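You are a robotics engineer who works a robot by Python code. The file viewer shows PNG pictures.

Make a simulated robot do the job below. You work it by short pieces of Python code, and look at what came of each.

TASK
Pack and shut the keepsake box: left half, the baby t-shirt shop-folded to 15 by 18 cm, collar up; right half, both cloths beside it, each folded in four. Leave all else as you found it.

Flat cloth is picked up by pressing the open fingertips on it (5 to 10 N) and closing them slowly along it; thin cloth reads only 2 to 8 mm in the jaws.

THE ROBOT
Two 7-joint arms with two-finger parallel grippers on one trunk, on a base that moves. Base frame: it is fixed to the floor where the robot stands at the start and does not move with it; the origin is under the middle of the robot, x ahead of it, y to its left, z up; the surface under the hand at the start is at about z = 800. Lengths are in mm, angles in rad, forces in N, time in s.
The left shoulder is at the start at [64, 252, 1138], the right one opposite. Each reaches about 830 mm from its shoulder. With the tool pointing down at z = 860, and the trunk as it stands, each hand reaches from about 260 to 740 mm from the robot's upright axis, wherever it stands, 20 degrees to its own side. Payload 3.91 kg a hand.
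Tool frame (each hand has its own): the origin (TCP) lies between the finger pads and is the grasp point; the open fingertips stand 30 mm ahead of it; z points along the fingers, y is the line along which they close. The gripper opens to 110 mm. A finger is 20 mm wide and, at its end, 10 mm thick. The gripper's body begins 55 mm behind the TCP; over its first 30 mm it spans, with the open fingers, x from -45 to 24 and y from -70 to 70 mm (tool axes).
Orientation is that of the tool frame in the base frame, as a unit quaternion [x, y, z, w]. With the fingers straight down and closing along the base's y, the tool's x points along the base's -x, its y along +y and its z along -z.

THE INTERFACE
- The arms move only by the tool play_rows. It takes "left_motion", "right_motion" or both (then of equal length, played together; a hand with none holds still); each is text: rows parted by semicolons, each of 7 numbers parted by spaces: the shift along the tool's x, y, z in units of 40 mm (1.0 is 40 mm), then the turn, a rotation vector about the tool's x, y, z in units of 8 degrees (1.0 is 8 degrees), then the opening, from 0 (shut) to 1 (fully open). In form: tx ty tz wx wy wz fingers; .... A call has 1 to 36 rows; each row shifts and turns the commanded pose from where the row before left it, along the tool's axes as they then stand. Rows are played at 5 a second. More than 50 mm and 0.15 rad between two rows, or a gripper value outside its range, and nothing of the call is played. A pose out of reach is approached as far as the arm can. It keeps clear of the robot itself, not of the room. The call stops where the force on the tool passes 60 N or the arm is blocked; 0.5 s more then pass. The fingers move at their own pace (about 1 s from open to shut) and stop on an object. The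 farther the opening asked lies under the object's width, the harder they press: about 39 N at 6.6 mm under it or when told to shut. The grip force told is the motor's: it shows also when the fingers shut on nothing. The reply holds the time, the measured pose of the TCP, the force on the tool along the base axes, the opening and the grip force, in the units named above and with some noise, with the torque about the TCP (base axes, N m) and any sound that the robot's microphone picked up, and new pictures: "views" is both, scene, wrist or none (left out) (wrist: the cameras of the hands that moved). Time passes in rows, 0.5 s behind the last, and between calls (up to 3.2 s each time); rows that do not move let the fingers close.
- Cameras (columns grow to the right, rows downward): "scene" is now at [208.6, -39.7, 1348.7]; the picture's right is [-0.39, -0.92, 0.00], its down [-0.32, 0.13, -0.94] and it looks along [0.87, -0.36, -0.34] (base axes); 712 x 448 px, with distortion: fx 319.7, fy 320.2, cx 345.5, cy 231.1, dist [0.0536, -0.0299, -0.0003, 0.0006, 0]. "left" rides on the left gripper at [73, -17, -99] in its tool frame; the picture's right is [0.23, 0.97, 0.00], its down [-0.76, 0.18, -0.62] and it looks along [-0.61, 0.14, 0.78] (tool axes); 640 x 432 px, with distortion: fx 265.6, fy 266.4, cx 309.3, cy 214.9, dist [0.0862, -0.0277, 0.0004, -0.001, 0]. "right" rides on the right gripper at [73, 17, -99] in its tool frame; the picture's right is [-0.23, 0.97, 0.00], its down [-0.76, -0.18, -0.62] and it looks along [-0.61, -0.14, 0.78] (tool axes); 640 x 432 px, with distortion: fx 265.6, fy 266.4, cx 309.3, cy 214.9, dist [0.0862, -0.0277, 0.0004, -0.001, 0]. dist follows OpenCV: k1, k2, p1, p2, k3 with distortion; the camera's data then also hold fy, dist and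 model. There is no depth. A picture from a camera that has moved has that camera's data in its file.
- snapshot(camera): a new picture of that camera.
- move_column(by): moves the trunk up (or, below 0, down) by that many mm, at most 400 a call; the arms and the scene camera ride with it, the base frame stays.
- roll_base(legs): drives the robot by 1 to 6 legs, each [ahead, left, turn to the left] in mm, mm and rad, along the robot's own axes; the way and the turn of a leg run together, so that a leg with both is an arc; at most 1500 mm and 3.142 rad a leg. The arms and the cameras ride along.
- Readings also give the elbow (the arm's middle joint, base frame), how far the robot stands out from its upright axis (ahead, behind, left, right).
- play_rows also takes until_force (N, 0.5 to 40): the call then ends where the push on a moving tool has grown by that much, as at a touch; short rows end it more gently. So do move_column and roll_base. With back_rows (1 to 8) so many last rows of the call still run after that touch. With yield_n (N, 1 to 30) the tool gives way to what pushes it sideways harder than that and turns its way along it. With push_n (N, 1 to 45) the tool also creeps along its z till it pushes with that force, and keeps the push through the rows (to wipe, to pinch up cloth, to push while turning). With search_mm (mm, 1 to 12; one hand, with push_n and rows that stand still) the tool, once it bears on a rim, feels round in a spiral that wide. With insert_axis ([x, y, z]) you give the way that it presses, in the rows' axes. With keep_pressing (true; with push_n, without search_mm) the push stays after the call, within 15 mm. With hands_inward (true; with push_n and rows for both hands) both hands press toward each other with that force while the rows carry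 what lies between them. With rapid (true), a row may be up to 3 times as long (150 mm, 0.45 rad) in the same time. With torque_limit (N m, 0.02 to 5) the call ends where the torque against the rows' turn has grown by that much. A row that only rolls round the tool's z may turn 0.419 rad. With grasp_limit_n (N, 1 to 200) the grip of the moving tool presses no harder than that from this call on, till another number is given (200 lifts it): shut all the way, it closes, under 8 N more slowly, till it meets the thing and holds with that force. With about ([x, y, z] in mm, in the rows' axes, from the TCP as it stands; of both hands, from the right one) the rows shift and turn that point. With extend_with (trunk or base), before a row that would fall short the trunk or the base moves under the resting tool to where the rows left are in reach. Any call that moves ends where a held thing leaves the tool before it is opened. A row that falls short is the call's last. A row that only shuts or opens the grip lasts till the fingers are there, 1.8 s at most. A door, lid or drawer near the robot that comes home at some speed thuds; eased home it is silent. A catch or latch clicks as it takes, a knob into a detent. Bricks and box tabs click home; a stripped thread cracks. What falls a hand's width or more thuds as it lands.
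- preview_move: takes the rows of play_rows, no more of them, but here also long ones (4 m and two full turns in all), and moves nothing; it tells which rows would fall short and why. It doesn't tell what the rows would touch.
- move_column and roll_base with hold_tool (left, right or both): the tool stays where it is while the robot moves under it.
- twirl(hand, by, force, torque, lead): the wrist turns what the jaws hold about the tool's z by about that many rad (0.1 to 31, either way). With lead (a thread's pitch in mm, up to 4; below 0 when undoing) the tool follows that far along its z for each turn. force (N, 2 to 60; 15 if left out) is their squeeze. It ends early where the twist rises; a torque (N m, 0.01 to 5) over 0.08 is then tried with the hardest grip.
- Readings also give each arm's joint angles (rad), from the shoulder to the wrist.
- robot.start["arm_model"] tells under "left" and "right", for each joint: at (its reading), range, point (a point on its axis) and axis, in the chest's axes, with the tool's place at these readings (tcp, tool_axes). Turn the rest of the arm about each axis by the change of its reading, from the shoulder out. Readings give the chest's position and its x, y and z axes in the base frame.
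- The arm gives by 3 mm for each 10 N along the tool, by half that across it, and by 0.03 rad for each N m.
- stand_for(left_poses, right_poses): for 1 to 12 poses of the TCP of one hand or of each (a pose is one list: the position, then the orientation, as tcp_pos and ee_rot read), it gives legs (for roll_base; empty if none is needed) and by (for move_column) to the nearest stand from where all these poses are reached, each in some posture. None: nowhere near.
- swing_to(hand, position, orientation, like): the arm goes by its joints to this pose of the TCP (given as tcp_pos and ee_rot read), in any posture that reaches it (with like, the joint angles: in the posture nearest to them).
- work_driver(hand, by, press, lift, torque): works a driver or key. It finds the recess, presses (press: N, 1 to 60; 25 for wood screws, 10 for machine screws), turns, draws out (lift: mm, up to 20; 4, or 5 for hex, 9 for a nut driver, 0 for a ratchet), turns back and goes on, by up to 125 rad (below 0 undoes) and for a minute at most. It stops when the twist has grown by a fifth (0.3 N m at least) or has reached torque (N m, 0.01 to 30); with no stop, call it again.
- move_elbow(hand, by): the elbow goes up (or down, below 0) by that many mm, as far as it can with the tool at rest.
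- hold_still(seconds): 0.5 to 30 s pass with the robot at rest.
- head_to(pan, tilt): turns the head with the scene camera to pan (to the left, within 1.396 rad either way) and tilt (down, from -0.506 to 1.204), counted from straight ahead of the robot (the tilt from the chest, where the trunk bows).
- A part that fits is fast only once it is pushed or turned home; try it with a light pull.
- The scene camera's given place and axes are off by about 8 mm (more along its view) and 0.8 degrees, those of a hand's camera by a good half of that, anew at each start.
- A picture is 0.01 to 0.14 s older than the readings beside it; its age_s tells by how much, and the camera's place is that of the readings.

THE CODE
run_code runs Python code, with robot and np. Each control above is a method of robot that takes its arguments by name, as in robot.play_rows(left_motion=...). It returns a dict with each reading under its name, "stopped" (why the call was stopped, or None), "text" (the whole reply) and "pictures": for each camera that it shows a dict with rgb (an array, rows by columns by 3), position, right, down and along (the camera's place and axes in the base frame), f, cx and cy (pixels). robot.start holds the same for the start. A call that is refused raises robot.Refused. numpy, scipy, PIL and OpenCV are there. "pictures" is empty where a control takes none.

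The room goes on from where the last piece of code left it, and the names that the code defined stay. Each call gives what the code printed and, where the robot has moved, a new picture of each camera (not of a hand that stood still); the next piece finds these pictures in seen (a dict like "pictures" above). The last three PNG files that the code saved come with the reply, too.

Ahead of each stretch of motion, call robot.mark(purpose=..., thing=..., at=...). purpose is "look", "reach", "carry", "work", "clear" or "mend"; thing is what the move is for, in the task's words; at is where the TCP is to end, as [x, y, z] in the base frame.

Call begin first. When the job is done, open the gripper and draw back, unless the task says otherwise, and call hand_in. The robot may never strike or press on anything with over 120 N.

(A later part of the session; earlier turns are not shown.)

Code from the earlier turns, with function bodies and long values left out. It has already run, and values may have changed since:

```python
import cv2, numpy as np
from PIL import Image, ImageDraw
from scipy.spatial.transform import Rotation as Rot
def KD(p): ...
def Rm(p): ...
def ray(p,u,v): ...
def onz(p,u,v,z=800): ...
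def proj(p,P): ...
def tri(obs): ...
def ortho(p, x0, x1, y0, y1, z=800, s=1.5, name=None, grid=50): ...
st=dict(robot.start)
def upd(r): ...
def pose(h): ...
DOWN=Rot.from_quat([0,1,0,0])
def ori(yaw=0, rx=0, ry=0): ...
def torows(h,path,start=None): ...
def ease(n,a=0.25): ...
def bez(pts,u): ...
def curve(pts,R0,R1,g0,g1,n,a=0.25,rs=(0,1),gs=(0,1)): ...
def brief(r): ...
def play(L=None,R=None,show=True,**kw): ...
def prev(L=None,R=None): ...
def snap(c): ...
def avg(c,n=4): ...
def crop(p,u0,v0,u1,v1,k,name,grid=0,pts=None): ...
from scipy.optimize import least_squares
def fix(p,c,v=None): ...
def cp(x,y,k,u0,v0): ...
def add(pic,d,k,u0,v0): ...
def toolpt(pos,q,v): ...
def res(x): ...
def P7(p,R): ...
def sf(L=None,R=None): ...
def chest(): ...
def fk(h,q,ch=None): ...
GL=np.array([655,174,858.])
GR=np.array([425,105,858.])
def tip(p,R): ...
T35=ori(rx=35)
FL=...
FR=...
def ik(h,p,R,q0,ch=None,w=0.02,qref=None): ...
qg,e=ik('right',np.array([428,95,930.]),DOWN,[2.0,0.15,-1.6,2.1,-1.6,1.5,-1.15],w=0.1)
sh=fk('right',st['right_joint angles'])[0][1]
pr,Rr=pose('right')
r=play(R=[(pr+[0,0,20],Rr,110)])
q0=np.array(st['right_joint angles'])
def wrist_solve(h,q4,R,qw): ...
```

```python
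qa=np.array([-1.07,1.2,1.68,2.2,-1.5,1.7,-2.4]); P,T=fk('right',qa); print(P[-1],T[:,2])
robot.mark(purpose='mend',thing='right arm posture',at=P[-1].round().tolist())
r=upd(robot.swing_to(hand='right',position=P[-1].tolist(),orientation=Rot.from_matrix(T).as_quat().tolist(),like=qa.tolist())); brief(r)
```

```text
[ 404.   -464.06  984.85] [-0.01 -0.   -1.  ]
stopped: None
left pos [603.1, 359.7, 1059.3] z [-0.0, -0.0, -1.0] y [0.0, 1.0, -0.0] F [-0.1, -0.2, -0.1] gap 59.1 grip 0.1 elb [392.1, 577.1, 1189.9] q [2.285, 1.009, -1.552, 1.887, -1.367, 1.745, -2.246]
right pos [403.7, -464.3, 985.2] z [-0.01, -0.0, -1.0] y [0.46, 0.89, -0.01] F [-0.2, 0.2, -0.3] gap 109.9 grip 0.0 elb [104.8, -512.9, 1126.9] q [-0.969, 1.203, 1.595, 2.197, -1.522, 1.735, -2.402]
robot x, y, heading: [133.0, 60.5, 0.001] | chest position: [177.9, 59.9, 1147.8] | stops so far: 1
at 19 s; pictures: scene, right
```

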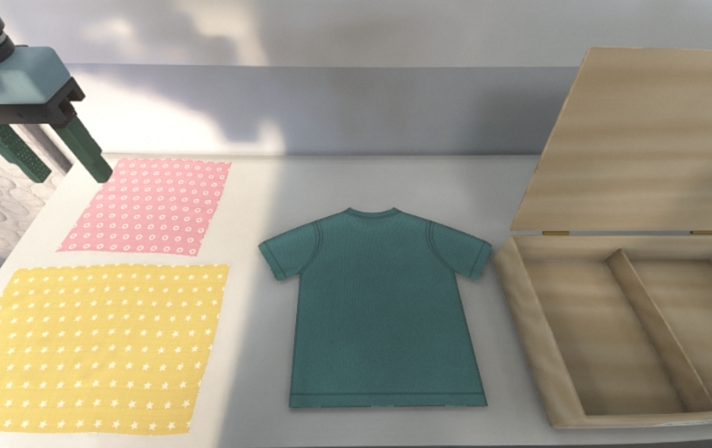

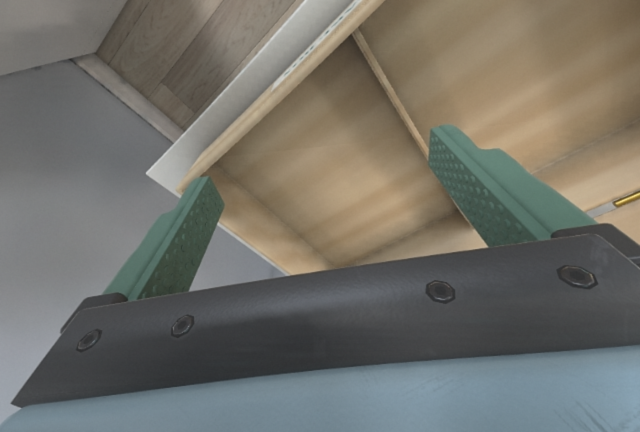

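```python
r=upd(robot.move_elbow(hand='right',by=-130)); brief(r)
pl,Rl=pose('left'); pr,Rr=pose('right')
n=18
AL=curve([pl,[640,230,1020],[655,174,960],GL],Rl,DOWN,59,32,n)
AR=curve([pr,[520,-300,1000],[450,50,1000],[425,105,940],GR],Rr,DOWN,110,28,n,gs=(0,.8))
prev(L=AL,R=AR);
q0=np.array(st['right_joint angles'])
for t in np.linspace(0,1,9):
    P,T=fk('right',q0+(qg-q0)*t); print(round(t,2),'tcp',P[-1].round(),'wrist',P[5].round(),'elbow',P[3].round(),'z',T[:,2])
```

```text
stopped: None
left pos [603.1, 359.6, 1059.4] z [-0.0, -0.0, -1.0] y [0.0, 1.0, -0.0] F [0.1, -0.1, -0.1] gap 59.1 grip 0.1 elb [392.9, 576.9, 1187.2] q [2.295, 1.007, -1.546, 1.885, -1.361, 1.754, -2.244]
right pos [404.1, -464.2, 984.9] z [-0.01, -0.0, -1.0] y [0.46, 0.89, -0.01] F [0.0, 0.3, -0.3] gap 109.9 grip 0.0 elb [127.0, -507.8, 1050.0] q [-0.323, 1.155, 1.159, 2.197, -1.628, 2.005, -2.4]
right hand out of reach, approached as far as the arm can: row 1 | robot x, y, heading: [133.0, 60.4, 0.001] | chest position: [178.8, 59.8, 1144.2] | stops so far: 1
right hand would fall short: row 12, 13, 14, 15, 16, 17 (row 12: joint 2 at its end (1 is at the shoulder); short by 19.0 mm and 0.017 rad; another posture of the arm reaches the last pose; with extend_with the robot looks for a place from which the rows are in reach)
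0.0 tcp [ 404. -464.  985.] wrist [ 406. -464. 1175.] elbow [ 127. -508. 1050.] z [-0.01 -0.   -1.  ]
0.12 tcp [ 425. -417.  931.] wrist [ 420. -459. 1117.] elbow [ 141. -488.  989.] z [ 0.02  0.22 -0.98]
0.25 tcp [ 464. -338.  899.] wrist [ 457. -419. 1070.] elbow [ 182. -460.  935.] z [ 0.04  0.43 -0.9 ]
0.38 tcp [ 505. -235.  897.] wrist [ 505. -346. 1051.] elbow [ 247. -424.  900.] z [ 0.    0.59 -0.81]
0.5 tcp [ 526. -123.  924.] wrist [ 543. -248. 1065.] elbow [ 326. -382.  892.] z [-0.09  0.66 -0.75]
0.62 tcp [516. -18. 958.] wrist [ 552. -138. 1101.] elbow [ 404. -336.  916.] z [-0.19  0.63 -0.75]
0.75 tcp [478.  61. 977.] wrist [ 524.  -34. 1135.] elbow [ 470. -288.  969.] z [-0.24  0.5  -0.83]
0.88 tcp [439. 101. 964.] wrist [ 474.   48. 1143.] elbow [ 514. -241. 1044.] z [-0.18  0.28 -0.94]
1.0 tcp [428.  95. 928.] wrist [ 429.   95. 1118.] elbow [ 531. -196. 1129.] z [-0. -0. -1.]
at 21 s; pictures: scene
```

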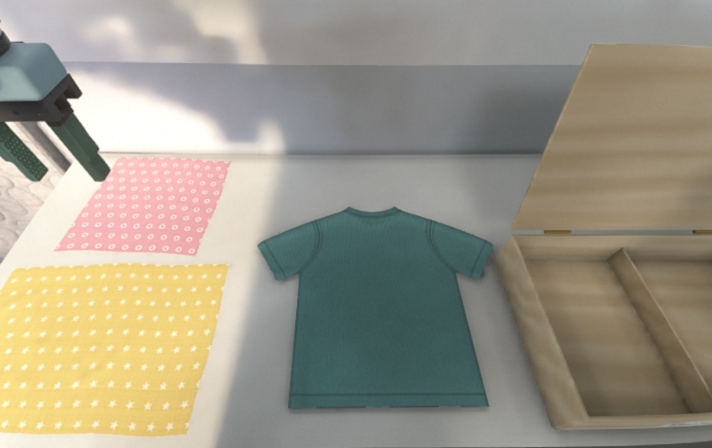

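```python
for mid,Rm_ in [([510,-220,1000],ori(rx=35)),([520,-200,985],ori(rx=30,ry=-10)),([520,-200,985],ori(rx=45))]:
    A1=curve([pr,[470,-380,1000],mid],Rr,Rm_,110,60,8,a=0)
    A2=curve([mid,[500,-20,980],[425,105,940],GR],Rm_,DOWN,60,28,12,a=0,rs=(0.1,.85),gs=(0,.7))
    print(mid); prev(R=A1+A2)
```

```text
[510, -220, 1000]
right hand would fall short: row 16, 17, 18, 19, 20 (row 16: joint 2 at its end (1 is at the shoulder); short by 34.0 mm and 0.07 rad; another posture of the arm reaches the last pose; with extend_with the robot looks for a place from which the rows are in reach)
[520, -200, 985]
right hand would fall short: row 15, 16, 17, 18, 19, 20 (row 15: joint 2 at its end (1 is at the shoulder); short by 13.0 mm and 0.017 rad; another posture of the arm reaches the last pose; with extend_with the robot looks for a place from which the rows are in reach)
[520, -200, 985]
right hand would fall short: row 16, 17, 18, 19, 20 (row 16: joint 1, 2 at its end (1 is at the shoulder); short by 29.0 mm and 0.087 rad; another posture of the arm reaches the last pose; with extend_with the robot looks for a place from which the rows are in reach)
at 21 s; pictures: scene
```

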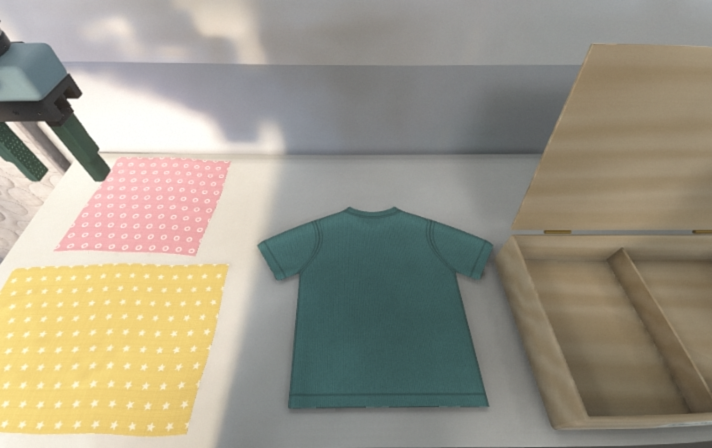

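```python
q0=np.array(st['right_joint angles'])
HP=np.array([[10,65,30],[-10,65,30],[10,-65,30],[-10,-65,30],[24,72,-55],[24,-72,-55],[-45,72,-55],[-45,-72,-55],[95,17,-80]],float)
def minz(q0,q1,h='right'):
    out=[]
    for t in np.linspace(0,1,21):
        P,T=fk(h,q0+(q1-q0)*t); W=P[-1]+HP@T.T
        over=(W[:,1]<-190)&(W[:,0]>350)
        out.append((W[over,2].min() if over.any() else 1100,W[:,2].min(),P[-1][2]))
    return np.min(out,0)
for tgt,Rt in [([500,-60,1030],ori(rx=20)),([520,-100,1040],ori(rx=30)),([500,-40,1050],ori(rx=25,ry=-10)),([520,-120,1020],ori(rx=15)),([540,-150,1030],ori(rx=20,ry=-15))]:
    for qs in ([1.2,0.7,-0.6,2.1,-1.5,1.8,-1.7],[1.7,0.6,-1.2,2.1,-1.5,1.7,-1.5]):
        q,e=ik('right',np.array(tgt,float),Rt,qs,w=0.1); print(tgt,q,round(e,3),minz(q0,q),'elbow',fk('right',q)[0][3].round())
```

```text
[500, -60, 1030] [ 1.5   0.56 -0.67  2.29 -1.55  1.95 -1.61] 0.0 [883.86 883.86 935.48] elbow [ 459. -353. 1005.]
[500, -60, 1030] [ 1.77  0.75 -1.    2.29 -1.44  1.64 -1.63] 0.0 [898.68 898.68 949.78] elbow [ 451. -402. 1081.]
[520, -100, 1040] [ 1.38  0.7  -0.49  2.25 -1.47  1.83 -1.81] 0.0 [897.45 897.45 949.25] elbow [ 420. -397.  994.]
[520, -100, 1040] [ 1.66  0.94 -0.87  2.25 -1.34  1.51 -1.87] 0.001 [911.39 911.39 961.19] elbow [ 402. -448. 1074.]
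[500, -40, 1050] [ 1.52  0.53 -0.66  2.38 -1.67  1.89 -1.61] 0.0 [888.35 888.35 939.17] elbow [ 465. -345. 1009.]
[500, -40, 1050] [ 1.79  0.74 -0.96  2.38 -1.56  1.57 -1.6 ] 0.0 [904.74 904.74 954.27] elbow [ 455. -398. 1086.]
[520, -120, 1020] [ 1.46  0.7  -0.63  2.25 -1.54  2.   -1.78] 0.0 [893.35 893.35 942.39] elbow [ 432. -394. 1011.]
[520, -120, 1020] [ 1.76  0.9  -1.    2.25 -1.42  1.7  -1.81] 0.0 [905.62 905.62 954.31] elbow [ 419. -437. 1088.]
[540, -150, 1030] [ 1.36  0.85 -0.48  2.34 -1.67  1.82 -1.99] 0.0 [910.64 910.64 956.62] elbow [ 391. -434. 1011.]
[540, -150, 1030] [ 1.72  1.09 -0.95  2.34 -1.56  1.49 -1.98] 0.001 [921.84 921.84 966.65] elbow [ 368. -476. 1096.]
at 21 s; pictures: none, as the robot has not moved
```

```python
Rt=ori(rx=22,ry=-15); tgt=np.array([540,-115,1042.])
q,e=ik('right',tgt,Rt,[1.3,0.75,-0.5,2.3,-1.6,1.8,-1.9],w=0.1); print(q,e,minz(q0,q))
robot.mark(purpose='reach',thing='baby t-shirt, left hem corner',at=[425,105,828])
r=upd(robot.swing_to(hand='right',position=tgt.tolist(),orientation=Rt.as_quat().tolist(),like=q.tolist())); brief(r)
pl,Rl=pose('left'); pr,Rr=pose('right')
n=12
AL=curve([pl,[640,230,1020],[655,174,960],GL],Rl,DOWN,59,32,n)
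AR=curve([pr,[460,30,990],[425,105,930],GR],Rr,DOWN,110,28,n,gs=(0,.8),rs=(0,.85))
prev(L=AL+FL,R=AR+FR);
```

```text
[ 1.42  0.74 -0.53  2.33 -1.69  1.86 -1.9 ] 0.00010749744193114819 [903.55 903.55 951.04]
stopped: None
left pos [603.0, 359.5, 1059.3] z [-0.0, -0.0, -1.0] y [0.0, 1.0, -0.0] F [-0.1, 0.0, 0.0] gap 59.1 grip 0.1 elb [392.9, 576.9, 1187.2] q [2.295, 1.007, -1.548, 1.885, -1.361, 1.752, -2.244]
right pos [540.3, -114.8, 1041.9] z [0.24, 0.38, -0.9] y [-0.1, 0.93, 0.36] F [0.4, -0.3, -0.1] gap 109.9 grip 0.1 elb [407.0, -441.0, 1062.2] q [1.609, 0.908, -0.778, 2.334, -1.609, 1.63, -1.885]
robot x, y, heading: [133.0, 60.4, 0.001] | chest position: [178.7, 59.8, 1144.5] | stops so far: 1
every row is in reach
at 26 s; pictures: scene, right
```

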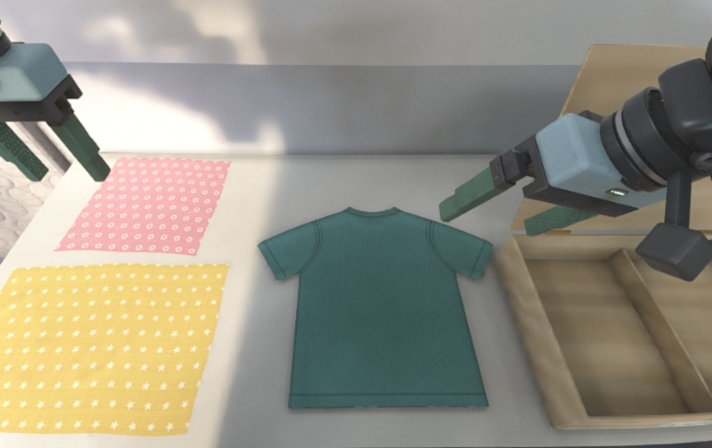

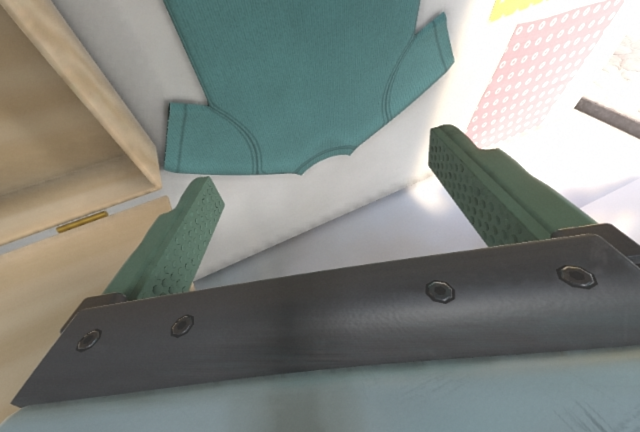

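```python
GL=np.array([655,174,848.]); GR=np.array([425,105,848.])
AL=curve([pl,[640,230,1020],[655,174,960],GL],Rl,DOWN,59,32,n)
AR=curve([pr,[460,30,990],[425,105,930],GR],Rr,DOWN,110,28,n,gs=(0,.8),rs=(0,.85))
robot.mark(purpose='reach',thing='baby t-shirt, left sleeve and left hem corner',at=[655,174,828])
r=play(L=AL,R=AR)
def hand_check(h,name,z=800,half=70,s=6):
    p=fix(avg(h,2),h); c,R=pose(h); t=c+R.apply([0,0,30]); g=st[h+'_finger_gap']/2
    x0,x1,y0,y1=t[0]-half,t[0]+half,t[1]-half,t[1]+half
    ortho(p,x0,x1,y0,y1,z=z,s=s,name=name,grid=20)
    I=Image.open(name); d=ImageDraw.Draw(I)
    for sg in (1,-1):
        W=[t+R.apply([a,sg*b,0]) for a,b in [(10,g),(10,g+10),(-10,g+10),(-10,g),(10,g)]]
        d.line([((y1-w[1])*s,(x1-w[0])*s) for w in W],fill=(255,255,0),width=2)
    I.save(name); return p
pL=hand_check('left','a.png'); pR=hand_check('right','b.png')
```

```text
stopped: None
left pos [654.9, 174.3, 847.8] z [-0.0, 0.0, -1.0] y [-0.0, 1.0, 0.0] F [-0.2, -0.3, -0.1] gap 32.9 grip 0.1 elb [505.1, 436.0, 1101.1] q [1.946, 0.469, -1.73, 1.606, -1.665, 1.375, -1.986]
right pos [424.4, 104.7, 847.2] z [0.01, -0.0, -1.0] y [-0.0, 1.0, -0.0] F [0.2, 0.0, 0.2] gap 28.1 grip 0.0 elb [512.1, -190.2, 1023.1] q [1.705, 0.084, -1.627, 2.04, -1.911, 1.653, -1.19]
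left joints allow a turn about the tool's z of: [0.873, -5.061] | right joints allow a turn about the tool's z of: [4.363, -1.92] | robot x, y, heading: [133.0, 60.4, 0.001] | chest position: [178.9, 59.9, 1144.0] | stops so far: 1
at 28 s; pictures: scene, right, left, a.png, b.png
```

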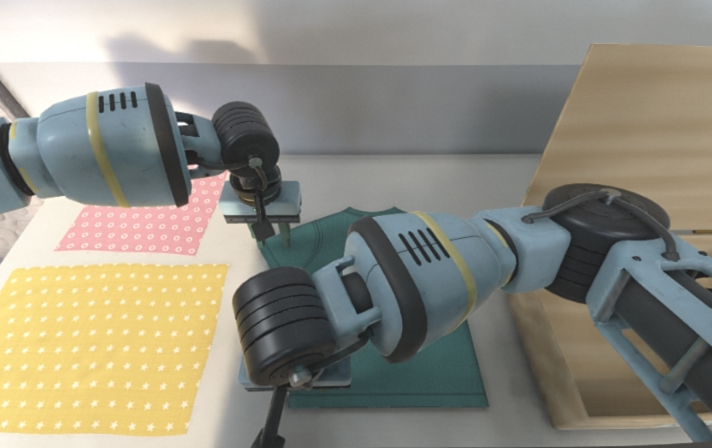

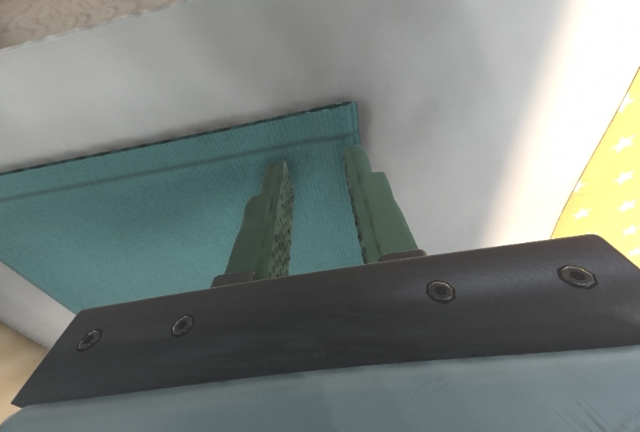

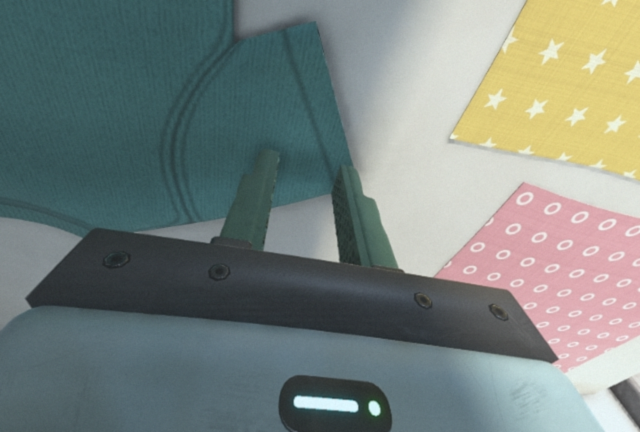

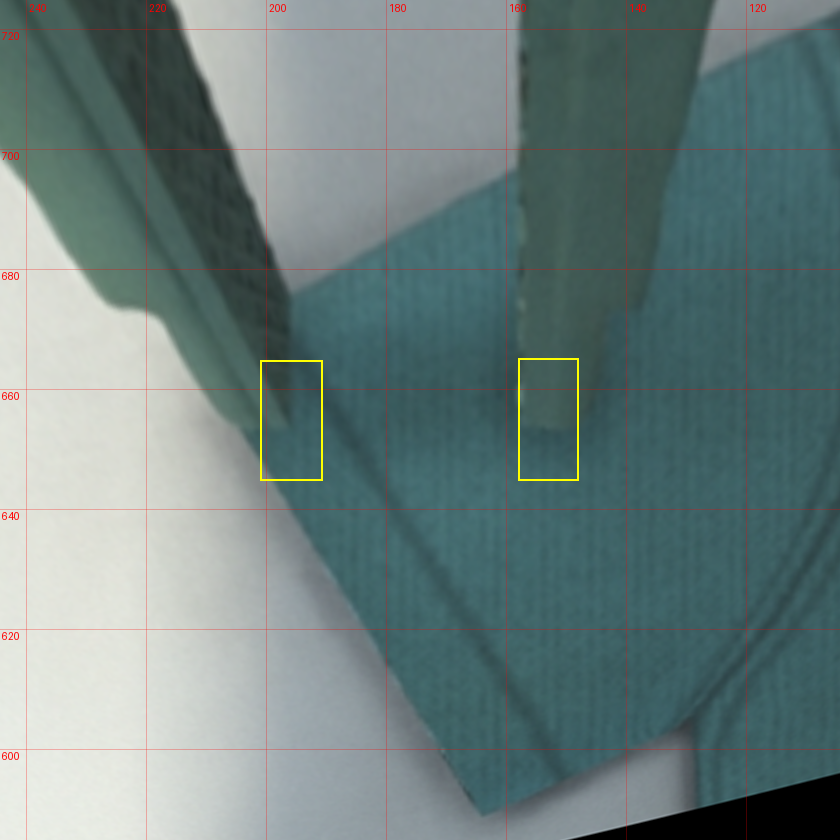

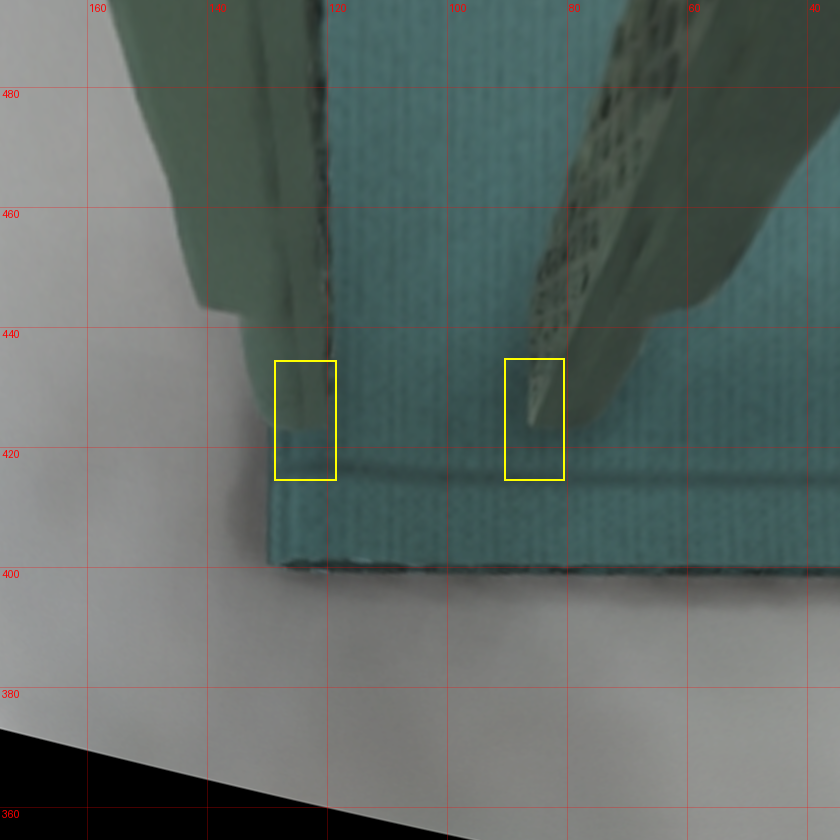

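```python
def still(h,n,g=None):
    p,R=pose(h); g=st[h+'_finger_gap'] if g is None else g
    return [(p,R,g)]*n
def rowsz(dz,gs):
    dz=list(dz)+[0]*(len(gs)-len(dz))
    return '; '.join(f'0 0 {d/40:.4f} 0 0 0 {g/110:.4f}' for d,g in zip(dz,gs))
r=upd(robot.play_rows(left_motion=rowsz([6,4],[32]*6),right_motion=rowsz([6,4],[28]*6),push_n=7)); brief(r)
```

```text
stopped: None
left pos [654.9, 173.5, 832.4] z [0.0, 0.0, -1.0] y [-0.0, 1.0, 0.0] F [0.0, 0.6, 6.5] gap 30.8 grip 0.0 elb [505.1, 433.0, 1091.9] q [1.92, 0.461, -1.74, 1.587, -1.689, 1.353, -1.99]
right pos [424.3, 104.8, 830.4] z [-0.0, -0.0, -1.0] y [-0.0, 1.0, -0.0] F [-0.6, -0.7, 8.4] gap 28.1 grip 0.0 elb [508.1, -192.0, 1015.1] q [1.681, 0.089, -1.655, 2.016, -1.941, 1.625, -1.21]
left joints allow a turn about the tool's z of: [0.873, -5.061] | right joints allow a turn about the tool's z of: [4.363, -1.92] | robot x, y, heading: [133.0, 60.4, 0.001] | chest position: [177.8, 59.7, 1144.1] | stops so far: 1
at 30 s; pictures: scene, right, left
```

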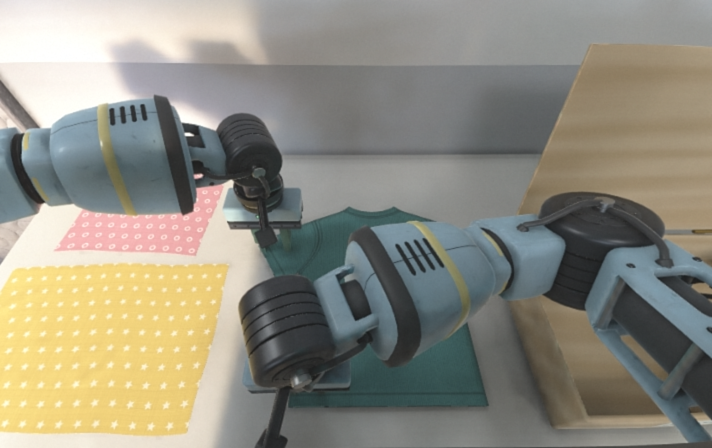

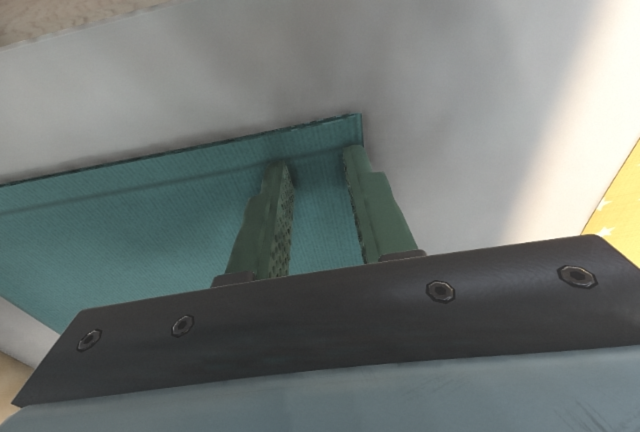

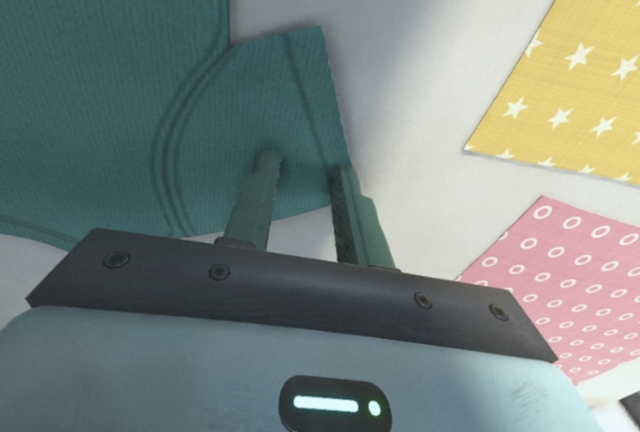

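```python
robot.mark(purpose='work',thing='baby t-shirt, pinch the left side',at=[655,174,832])
r=upd(robot.play_rows(left_motion=rowsz([],[26,21,16,11,5,0,0]),right_motion=rowsz([],[24,20,15,10,5,0,0]),push_n=7)); brief(r)
pL=fix(avg('left',2),'left'); pR=fix(avg('right',2),'right')
crop(pL,160,0,460,280,4,'a.png'); crop(pR,160,40,460,300,4,'b.png')
```

```text
stopped: None
left pos [655.0, 173.6, 832.5] z [0.01, 0.0, -1.0] y [-0.0, 1.0, -0.0] F [-1.4, 1.0, 9.0] gap 2.7 grip 39.4 elb [505.0, 433.8, 1091.9] q [1.918, 0.463, -1.738, 1.59, -1.693, 1.351, -1.99]
right pos [424.0, 104.7, 830.6] z [0.0, 0.0, -1.0] y [-0.0, 1.0, -0.0] F [0.4, 1.0, 7.2] gap 2.7 grip 39.0 elb [508.9, -191.8, 1015.0] q [1.681, 0.089, -1.656, 2.023, -1.946, 1.623, -1.204]
left joints allow a turn about the tool's z of: [0.873, -5.061] | right joints allow a turn about the tool's z of: [4.363, -1.92] | robot x, y, heading: [133.0, 60.4, 0.001] | chest position: [178.0, 59.8, 1144.1] | stops so far: 1
at 34 s; pictures: scene, right, left, a.png, b.png
```

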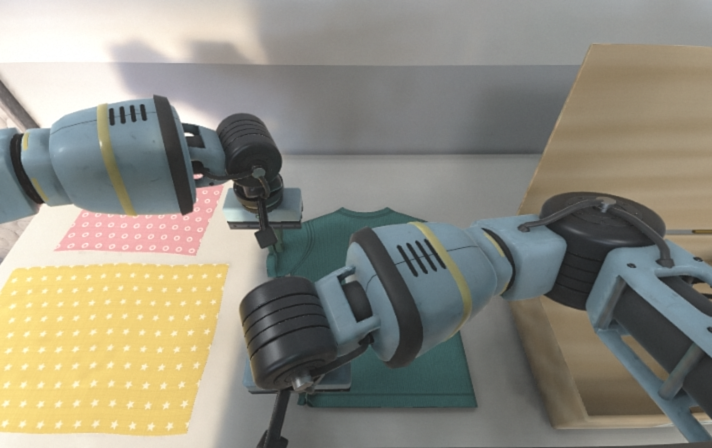

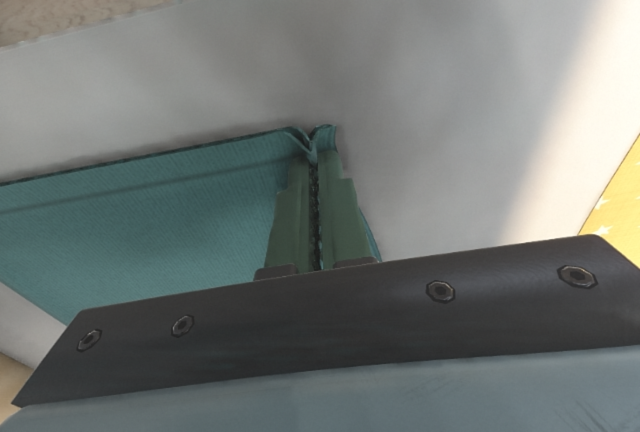

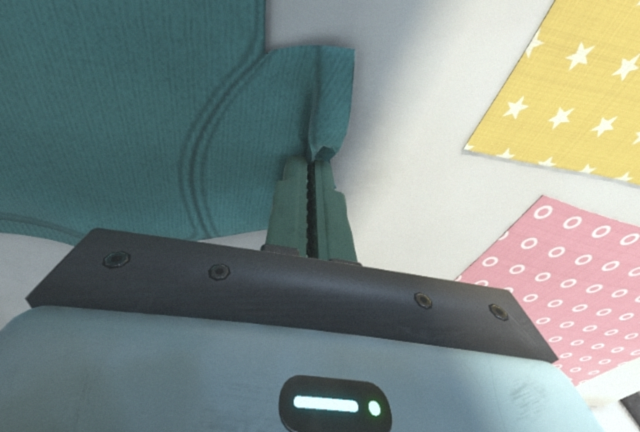

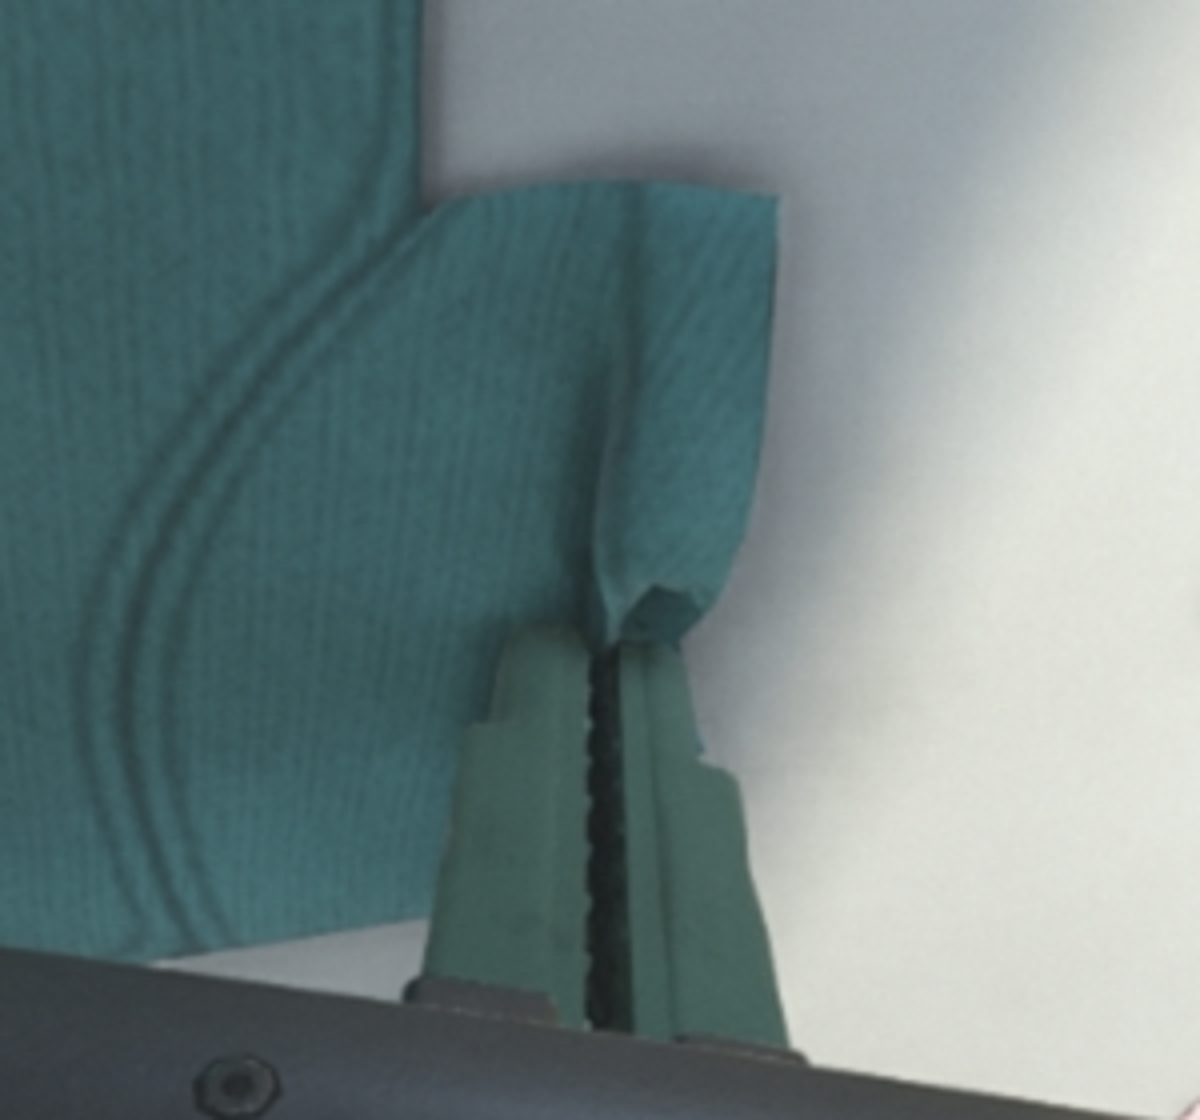

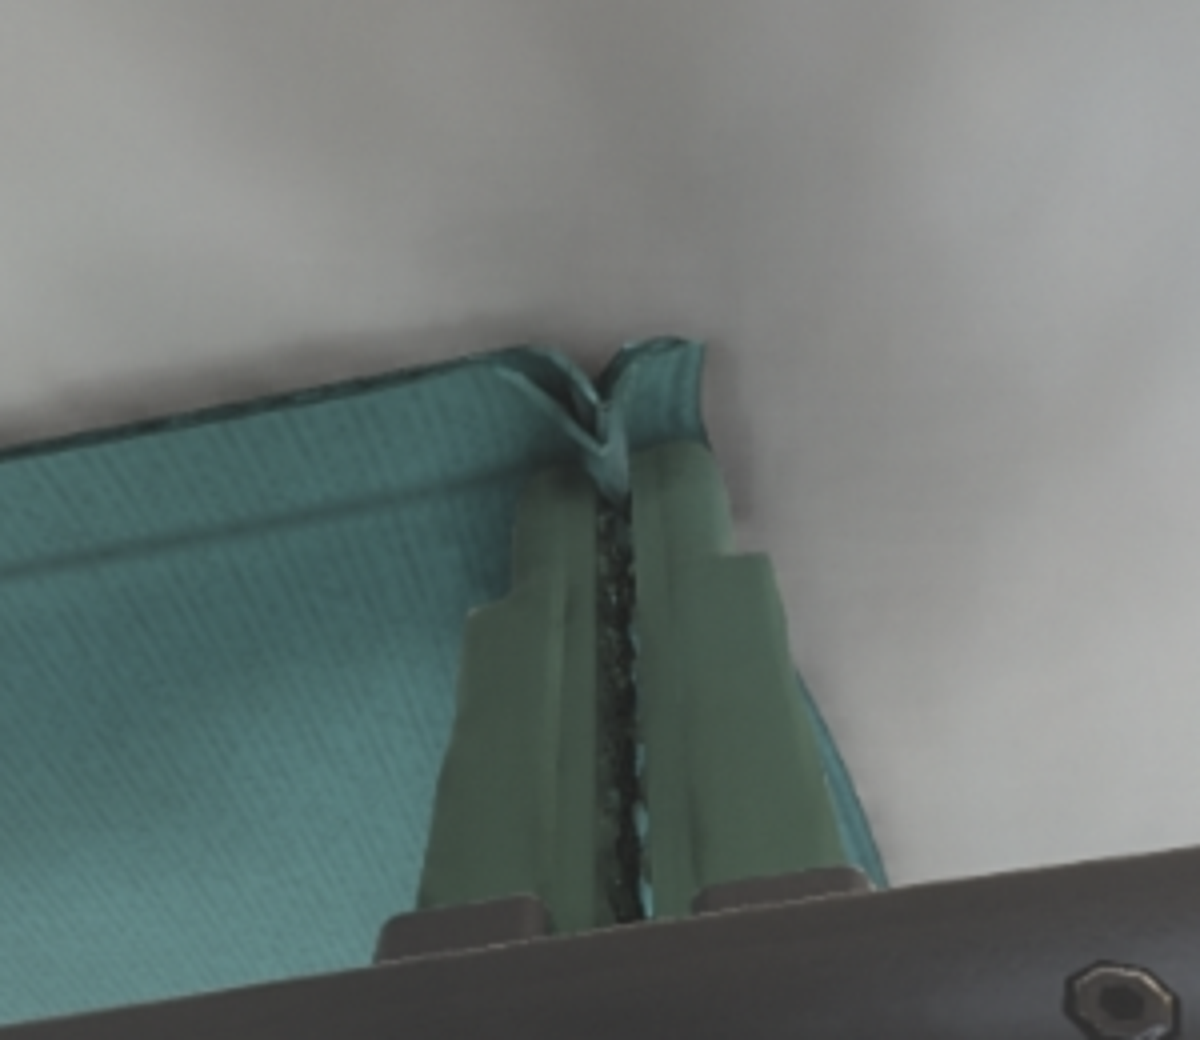

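```python
pl,Rl=pose('left'); pr,Rr=pose('right')
n=6
A=curve([pl,pl+[0,0,9],pl+[0,50,9]],Rl,DOWN,0,0,n); B=curve([pr,pr+[0,0,9],pr+[0,50,9]],Rr,ori(rx=8),0,0,n)
B=[(tip(p+[0,0,-30],R),R,g) for p,R,g in B]
prev(L=A,R=B)
robot.mark(purpose='work',thing='baby t-shirt, draw it clear of the box',at=(pl+[0,50,9]).tolist())
r=play(L=A,R=B)
S=fix(avg('scene'),'scene'); ortho(S,360,800,-260,300,z=800,s=2.2,name='o1.png');
pL=fix(avg('left',2),'left'); pR=fix(avg('right',2),'right')
ortho(pL,560,800,-100,300,z=800,s=3,name='o2.png');ortho(pR,360,560,-150,250,z=800,s=3,name='o3.png');
```

```text
every row is in reach
stopped: None
left pos [655.0, 223.9, 837.4] z [-0.0, 0.0, -1.0] y [-0.0, 1.0, 0.0] F [-0.5, -0.3, -0.1] gap 2.7 grip 38.6 elb [487.0, 473.1, 1097.0] q [1.929, 0.592, -1.733, 1.646, -1.681, 1.356, -2.065]
right pos [424.7, 150.2, 836.3] z [-0.0, 0.14, -0.99] y [0.0, 0.99, 0.14] F [0.1, -0.2, 0.0] gap 2.4 grip 38.9 elb [504.9, -173.9, 1008.0] q [1.655, 0.035, -1.621, 1.965, -1.997, 1.529, -1.22]
left joints allow a turn about the tool's z of: [0.873, -5.061] | right joints allow a turn about the tool's z of: [4.538, -1.92] | robot x, y, heading: [133.0, 60.5, 0.001] | chest position: [178.8, 59.9, 1144.2] | stops so far: 1
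at 36 s; pictures: scene, right, left, o1.png, o2.png, o3.png
```

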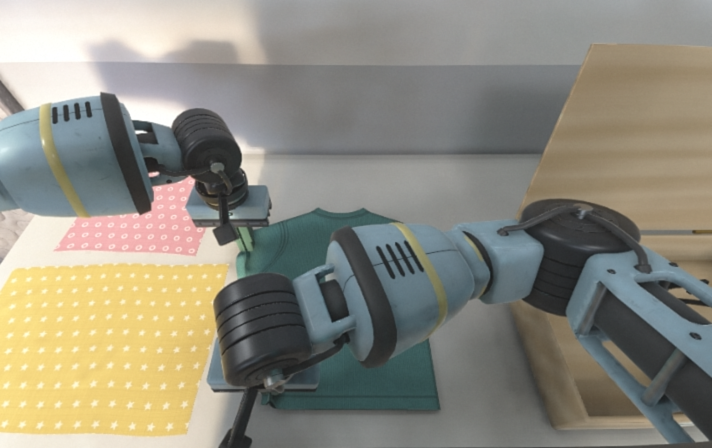

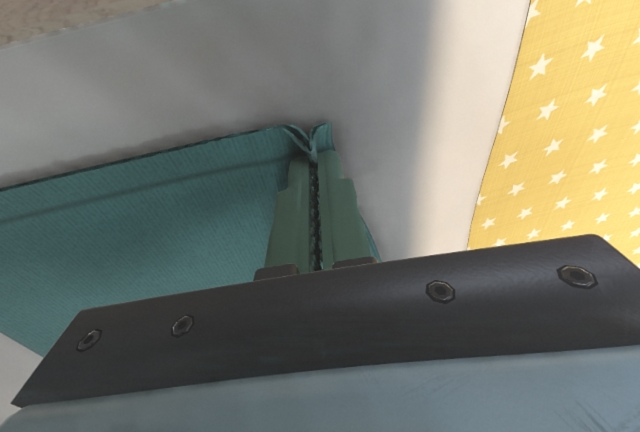

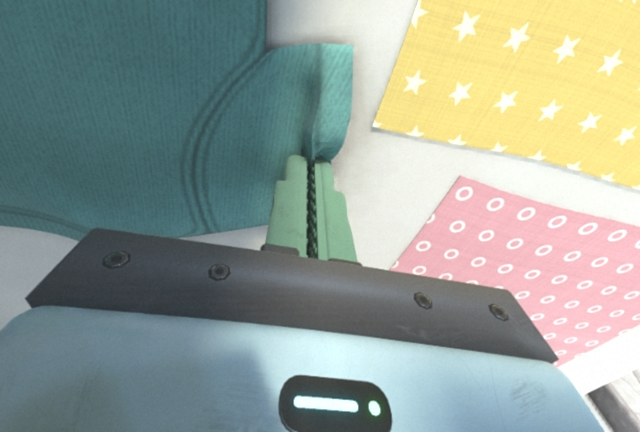

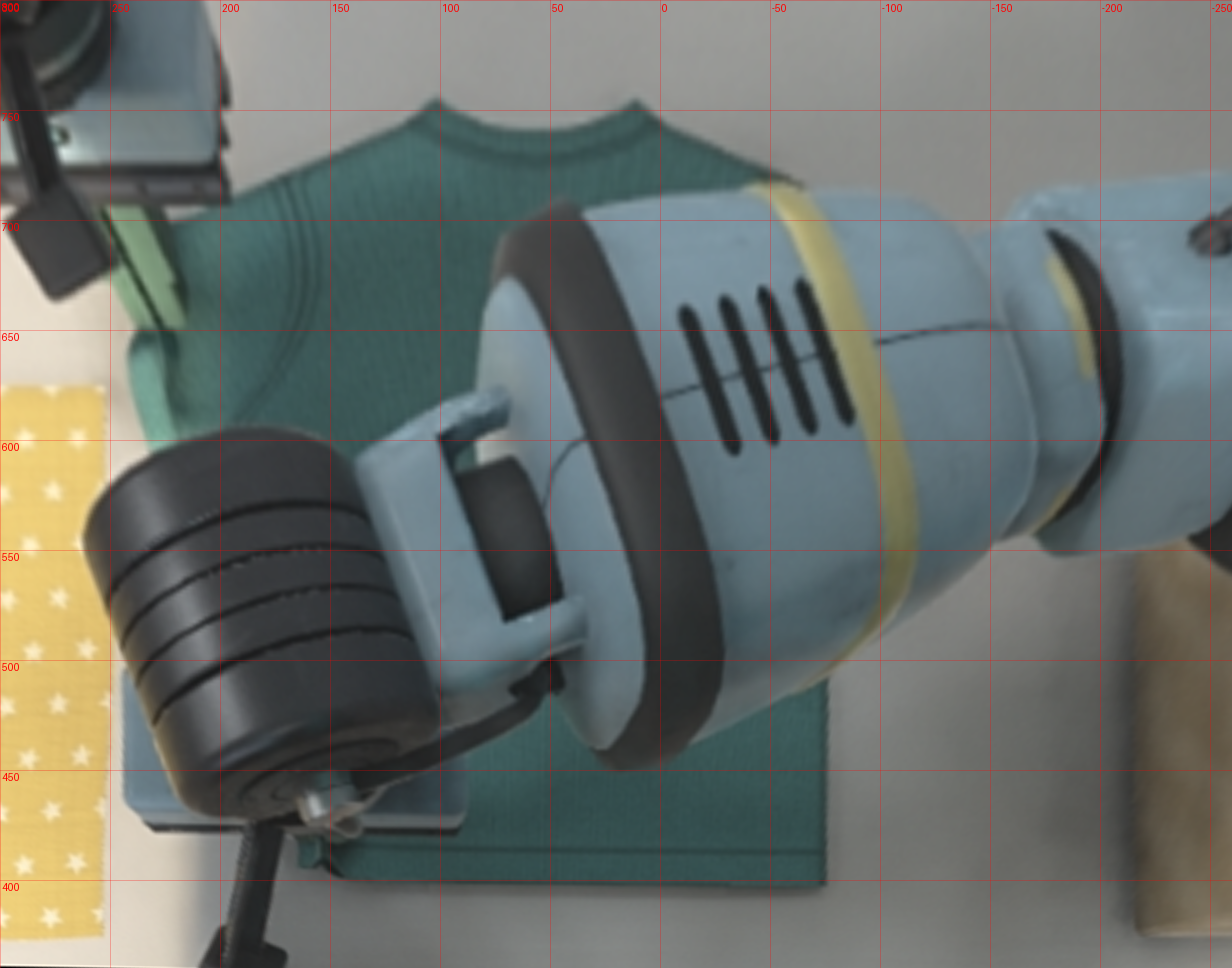

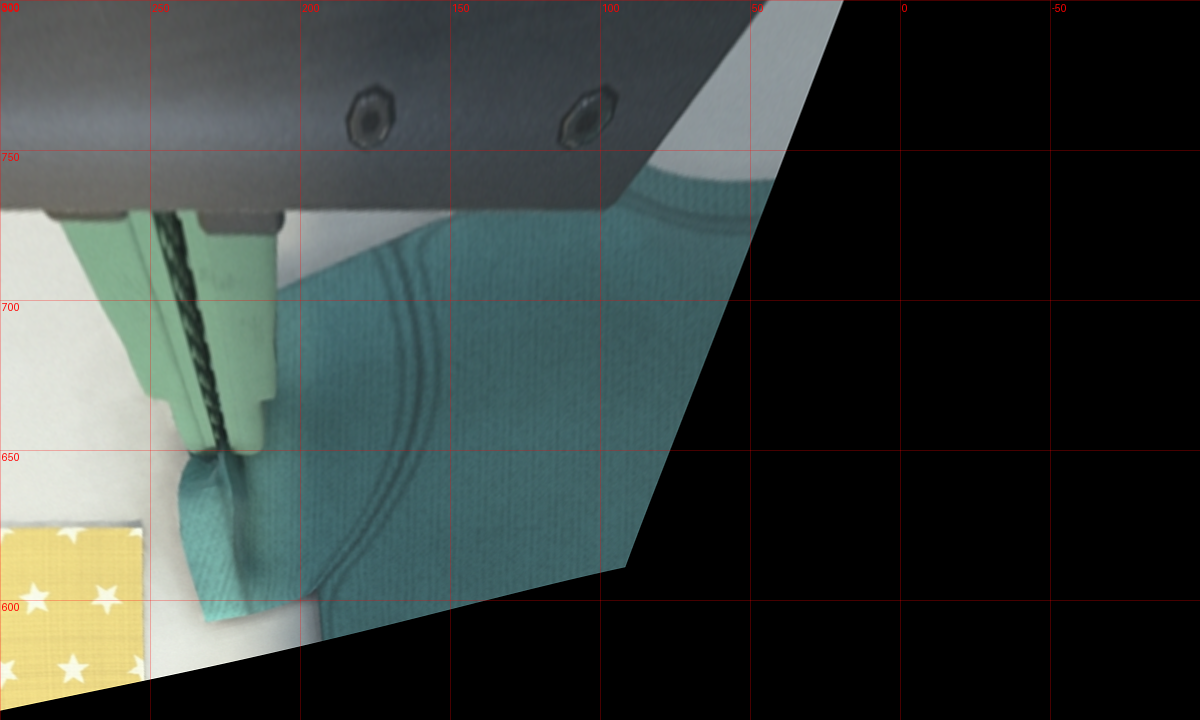

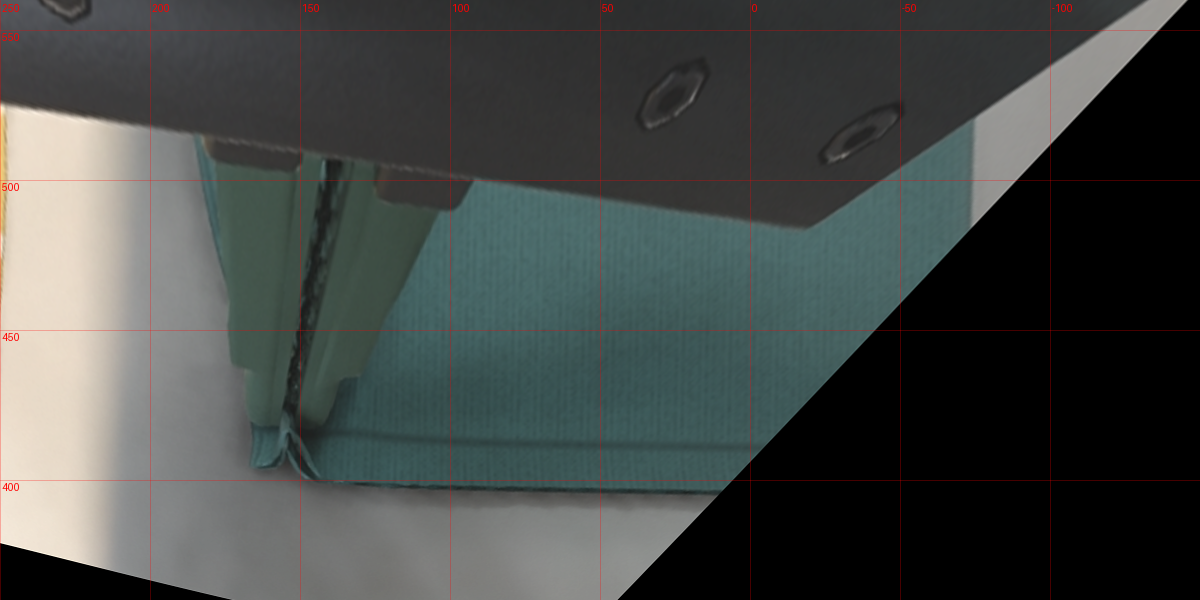

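```python
def tipof(h):
    p,R=pose(h); return p+R.apply([0,0,30]),R
def tcurve(h,pts,R1,g0,g1,n,R0=None,**kw):
    t,R=tipof(h)
    if R0 is not None: R=R0; P=pts
    else: P=[t]+list(pts)
    return [(tip(p,Q),Q,g) for p,Q,g in curve(P,R,R1,g0,g1,n,**kw)]
n=13
A=tcurve('left',[[655,188,893],[655,95,905],[655,49,815]],T35,0,0,n)
B=tcurve('right',[[425,146,835],[425,126,838],[425,116,815]],T35,0,0,n)
prev(L=A,R=B)
robot.mark(purpose='work',thing='baby t-shirt, fold the left side in',at=A[-1][0].round().tolist())
r=play(L=A,R=B)
S=fix(avg('scene'),'scene'); ortho(S,360,800,-260,300,z=803,s=2.2,name='o1.png');
pL=fix(avg('left',2),'left'); pR=fix(avg('right',2),'right')
crop(pL,100,0,560,280,3,'a.png'); crop(pR,120,0,560,300,3,'b.png')
```

```text
left hand would fall short: row 13 (row 13: the arm would meet the robot's body; short by 7.0 mm and 0.017 rad; the last pose is in reach with the trunk moved by -100.0 mm; with extend_with the robot looks for a place from which the rows are in reach)
stopped: None
left pos [654.9, 35.8, 846.7] z [-0.0, 0.56, -0.83] y [0.0, 0.83, 0.56] F [1.2, 2.9, 1.0] gap 2.4 grip 38.6 elb [502.0, 184.3, 1091.0] q [1.929, -0.309, -1.915, 0.82, -1.682, 1.812, -2.007]
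right pos [424.1, 98.9, 839.8] z [0.0, 0.57, -0.82] y [-0.0, 0.82, 0.57] F [0.2, -0.1, 0.5] gap 2.4 grip 39.2 elb [460.1, -315.1, 970.9] q [1.484, 0.466, -1.562, 2.279, -2.241, 1.11, -1.346]
left hand out of reach, approached as far as the arm can: row 13 (row 13: the arm would meet the robot's body; short by 7.0 mm and 0.017 rad) | left joints allow a turn about the tool's z of: [0.0, -5.061] | right joints allow a turn about the tool's z of: [4.712, -2.793] | robot x, y, heading: [133.0, 60.5, 0.001] | chest position: [178.8, 59.9, 1144.2] | stops so far: 1
at 39 s; pictures: scene, right, left, o1.png, a.png, b.png
```

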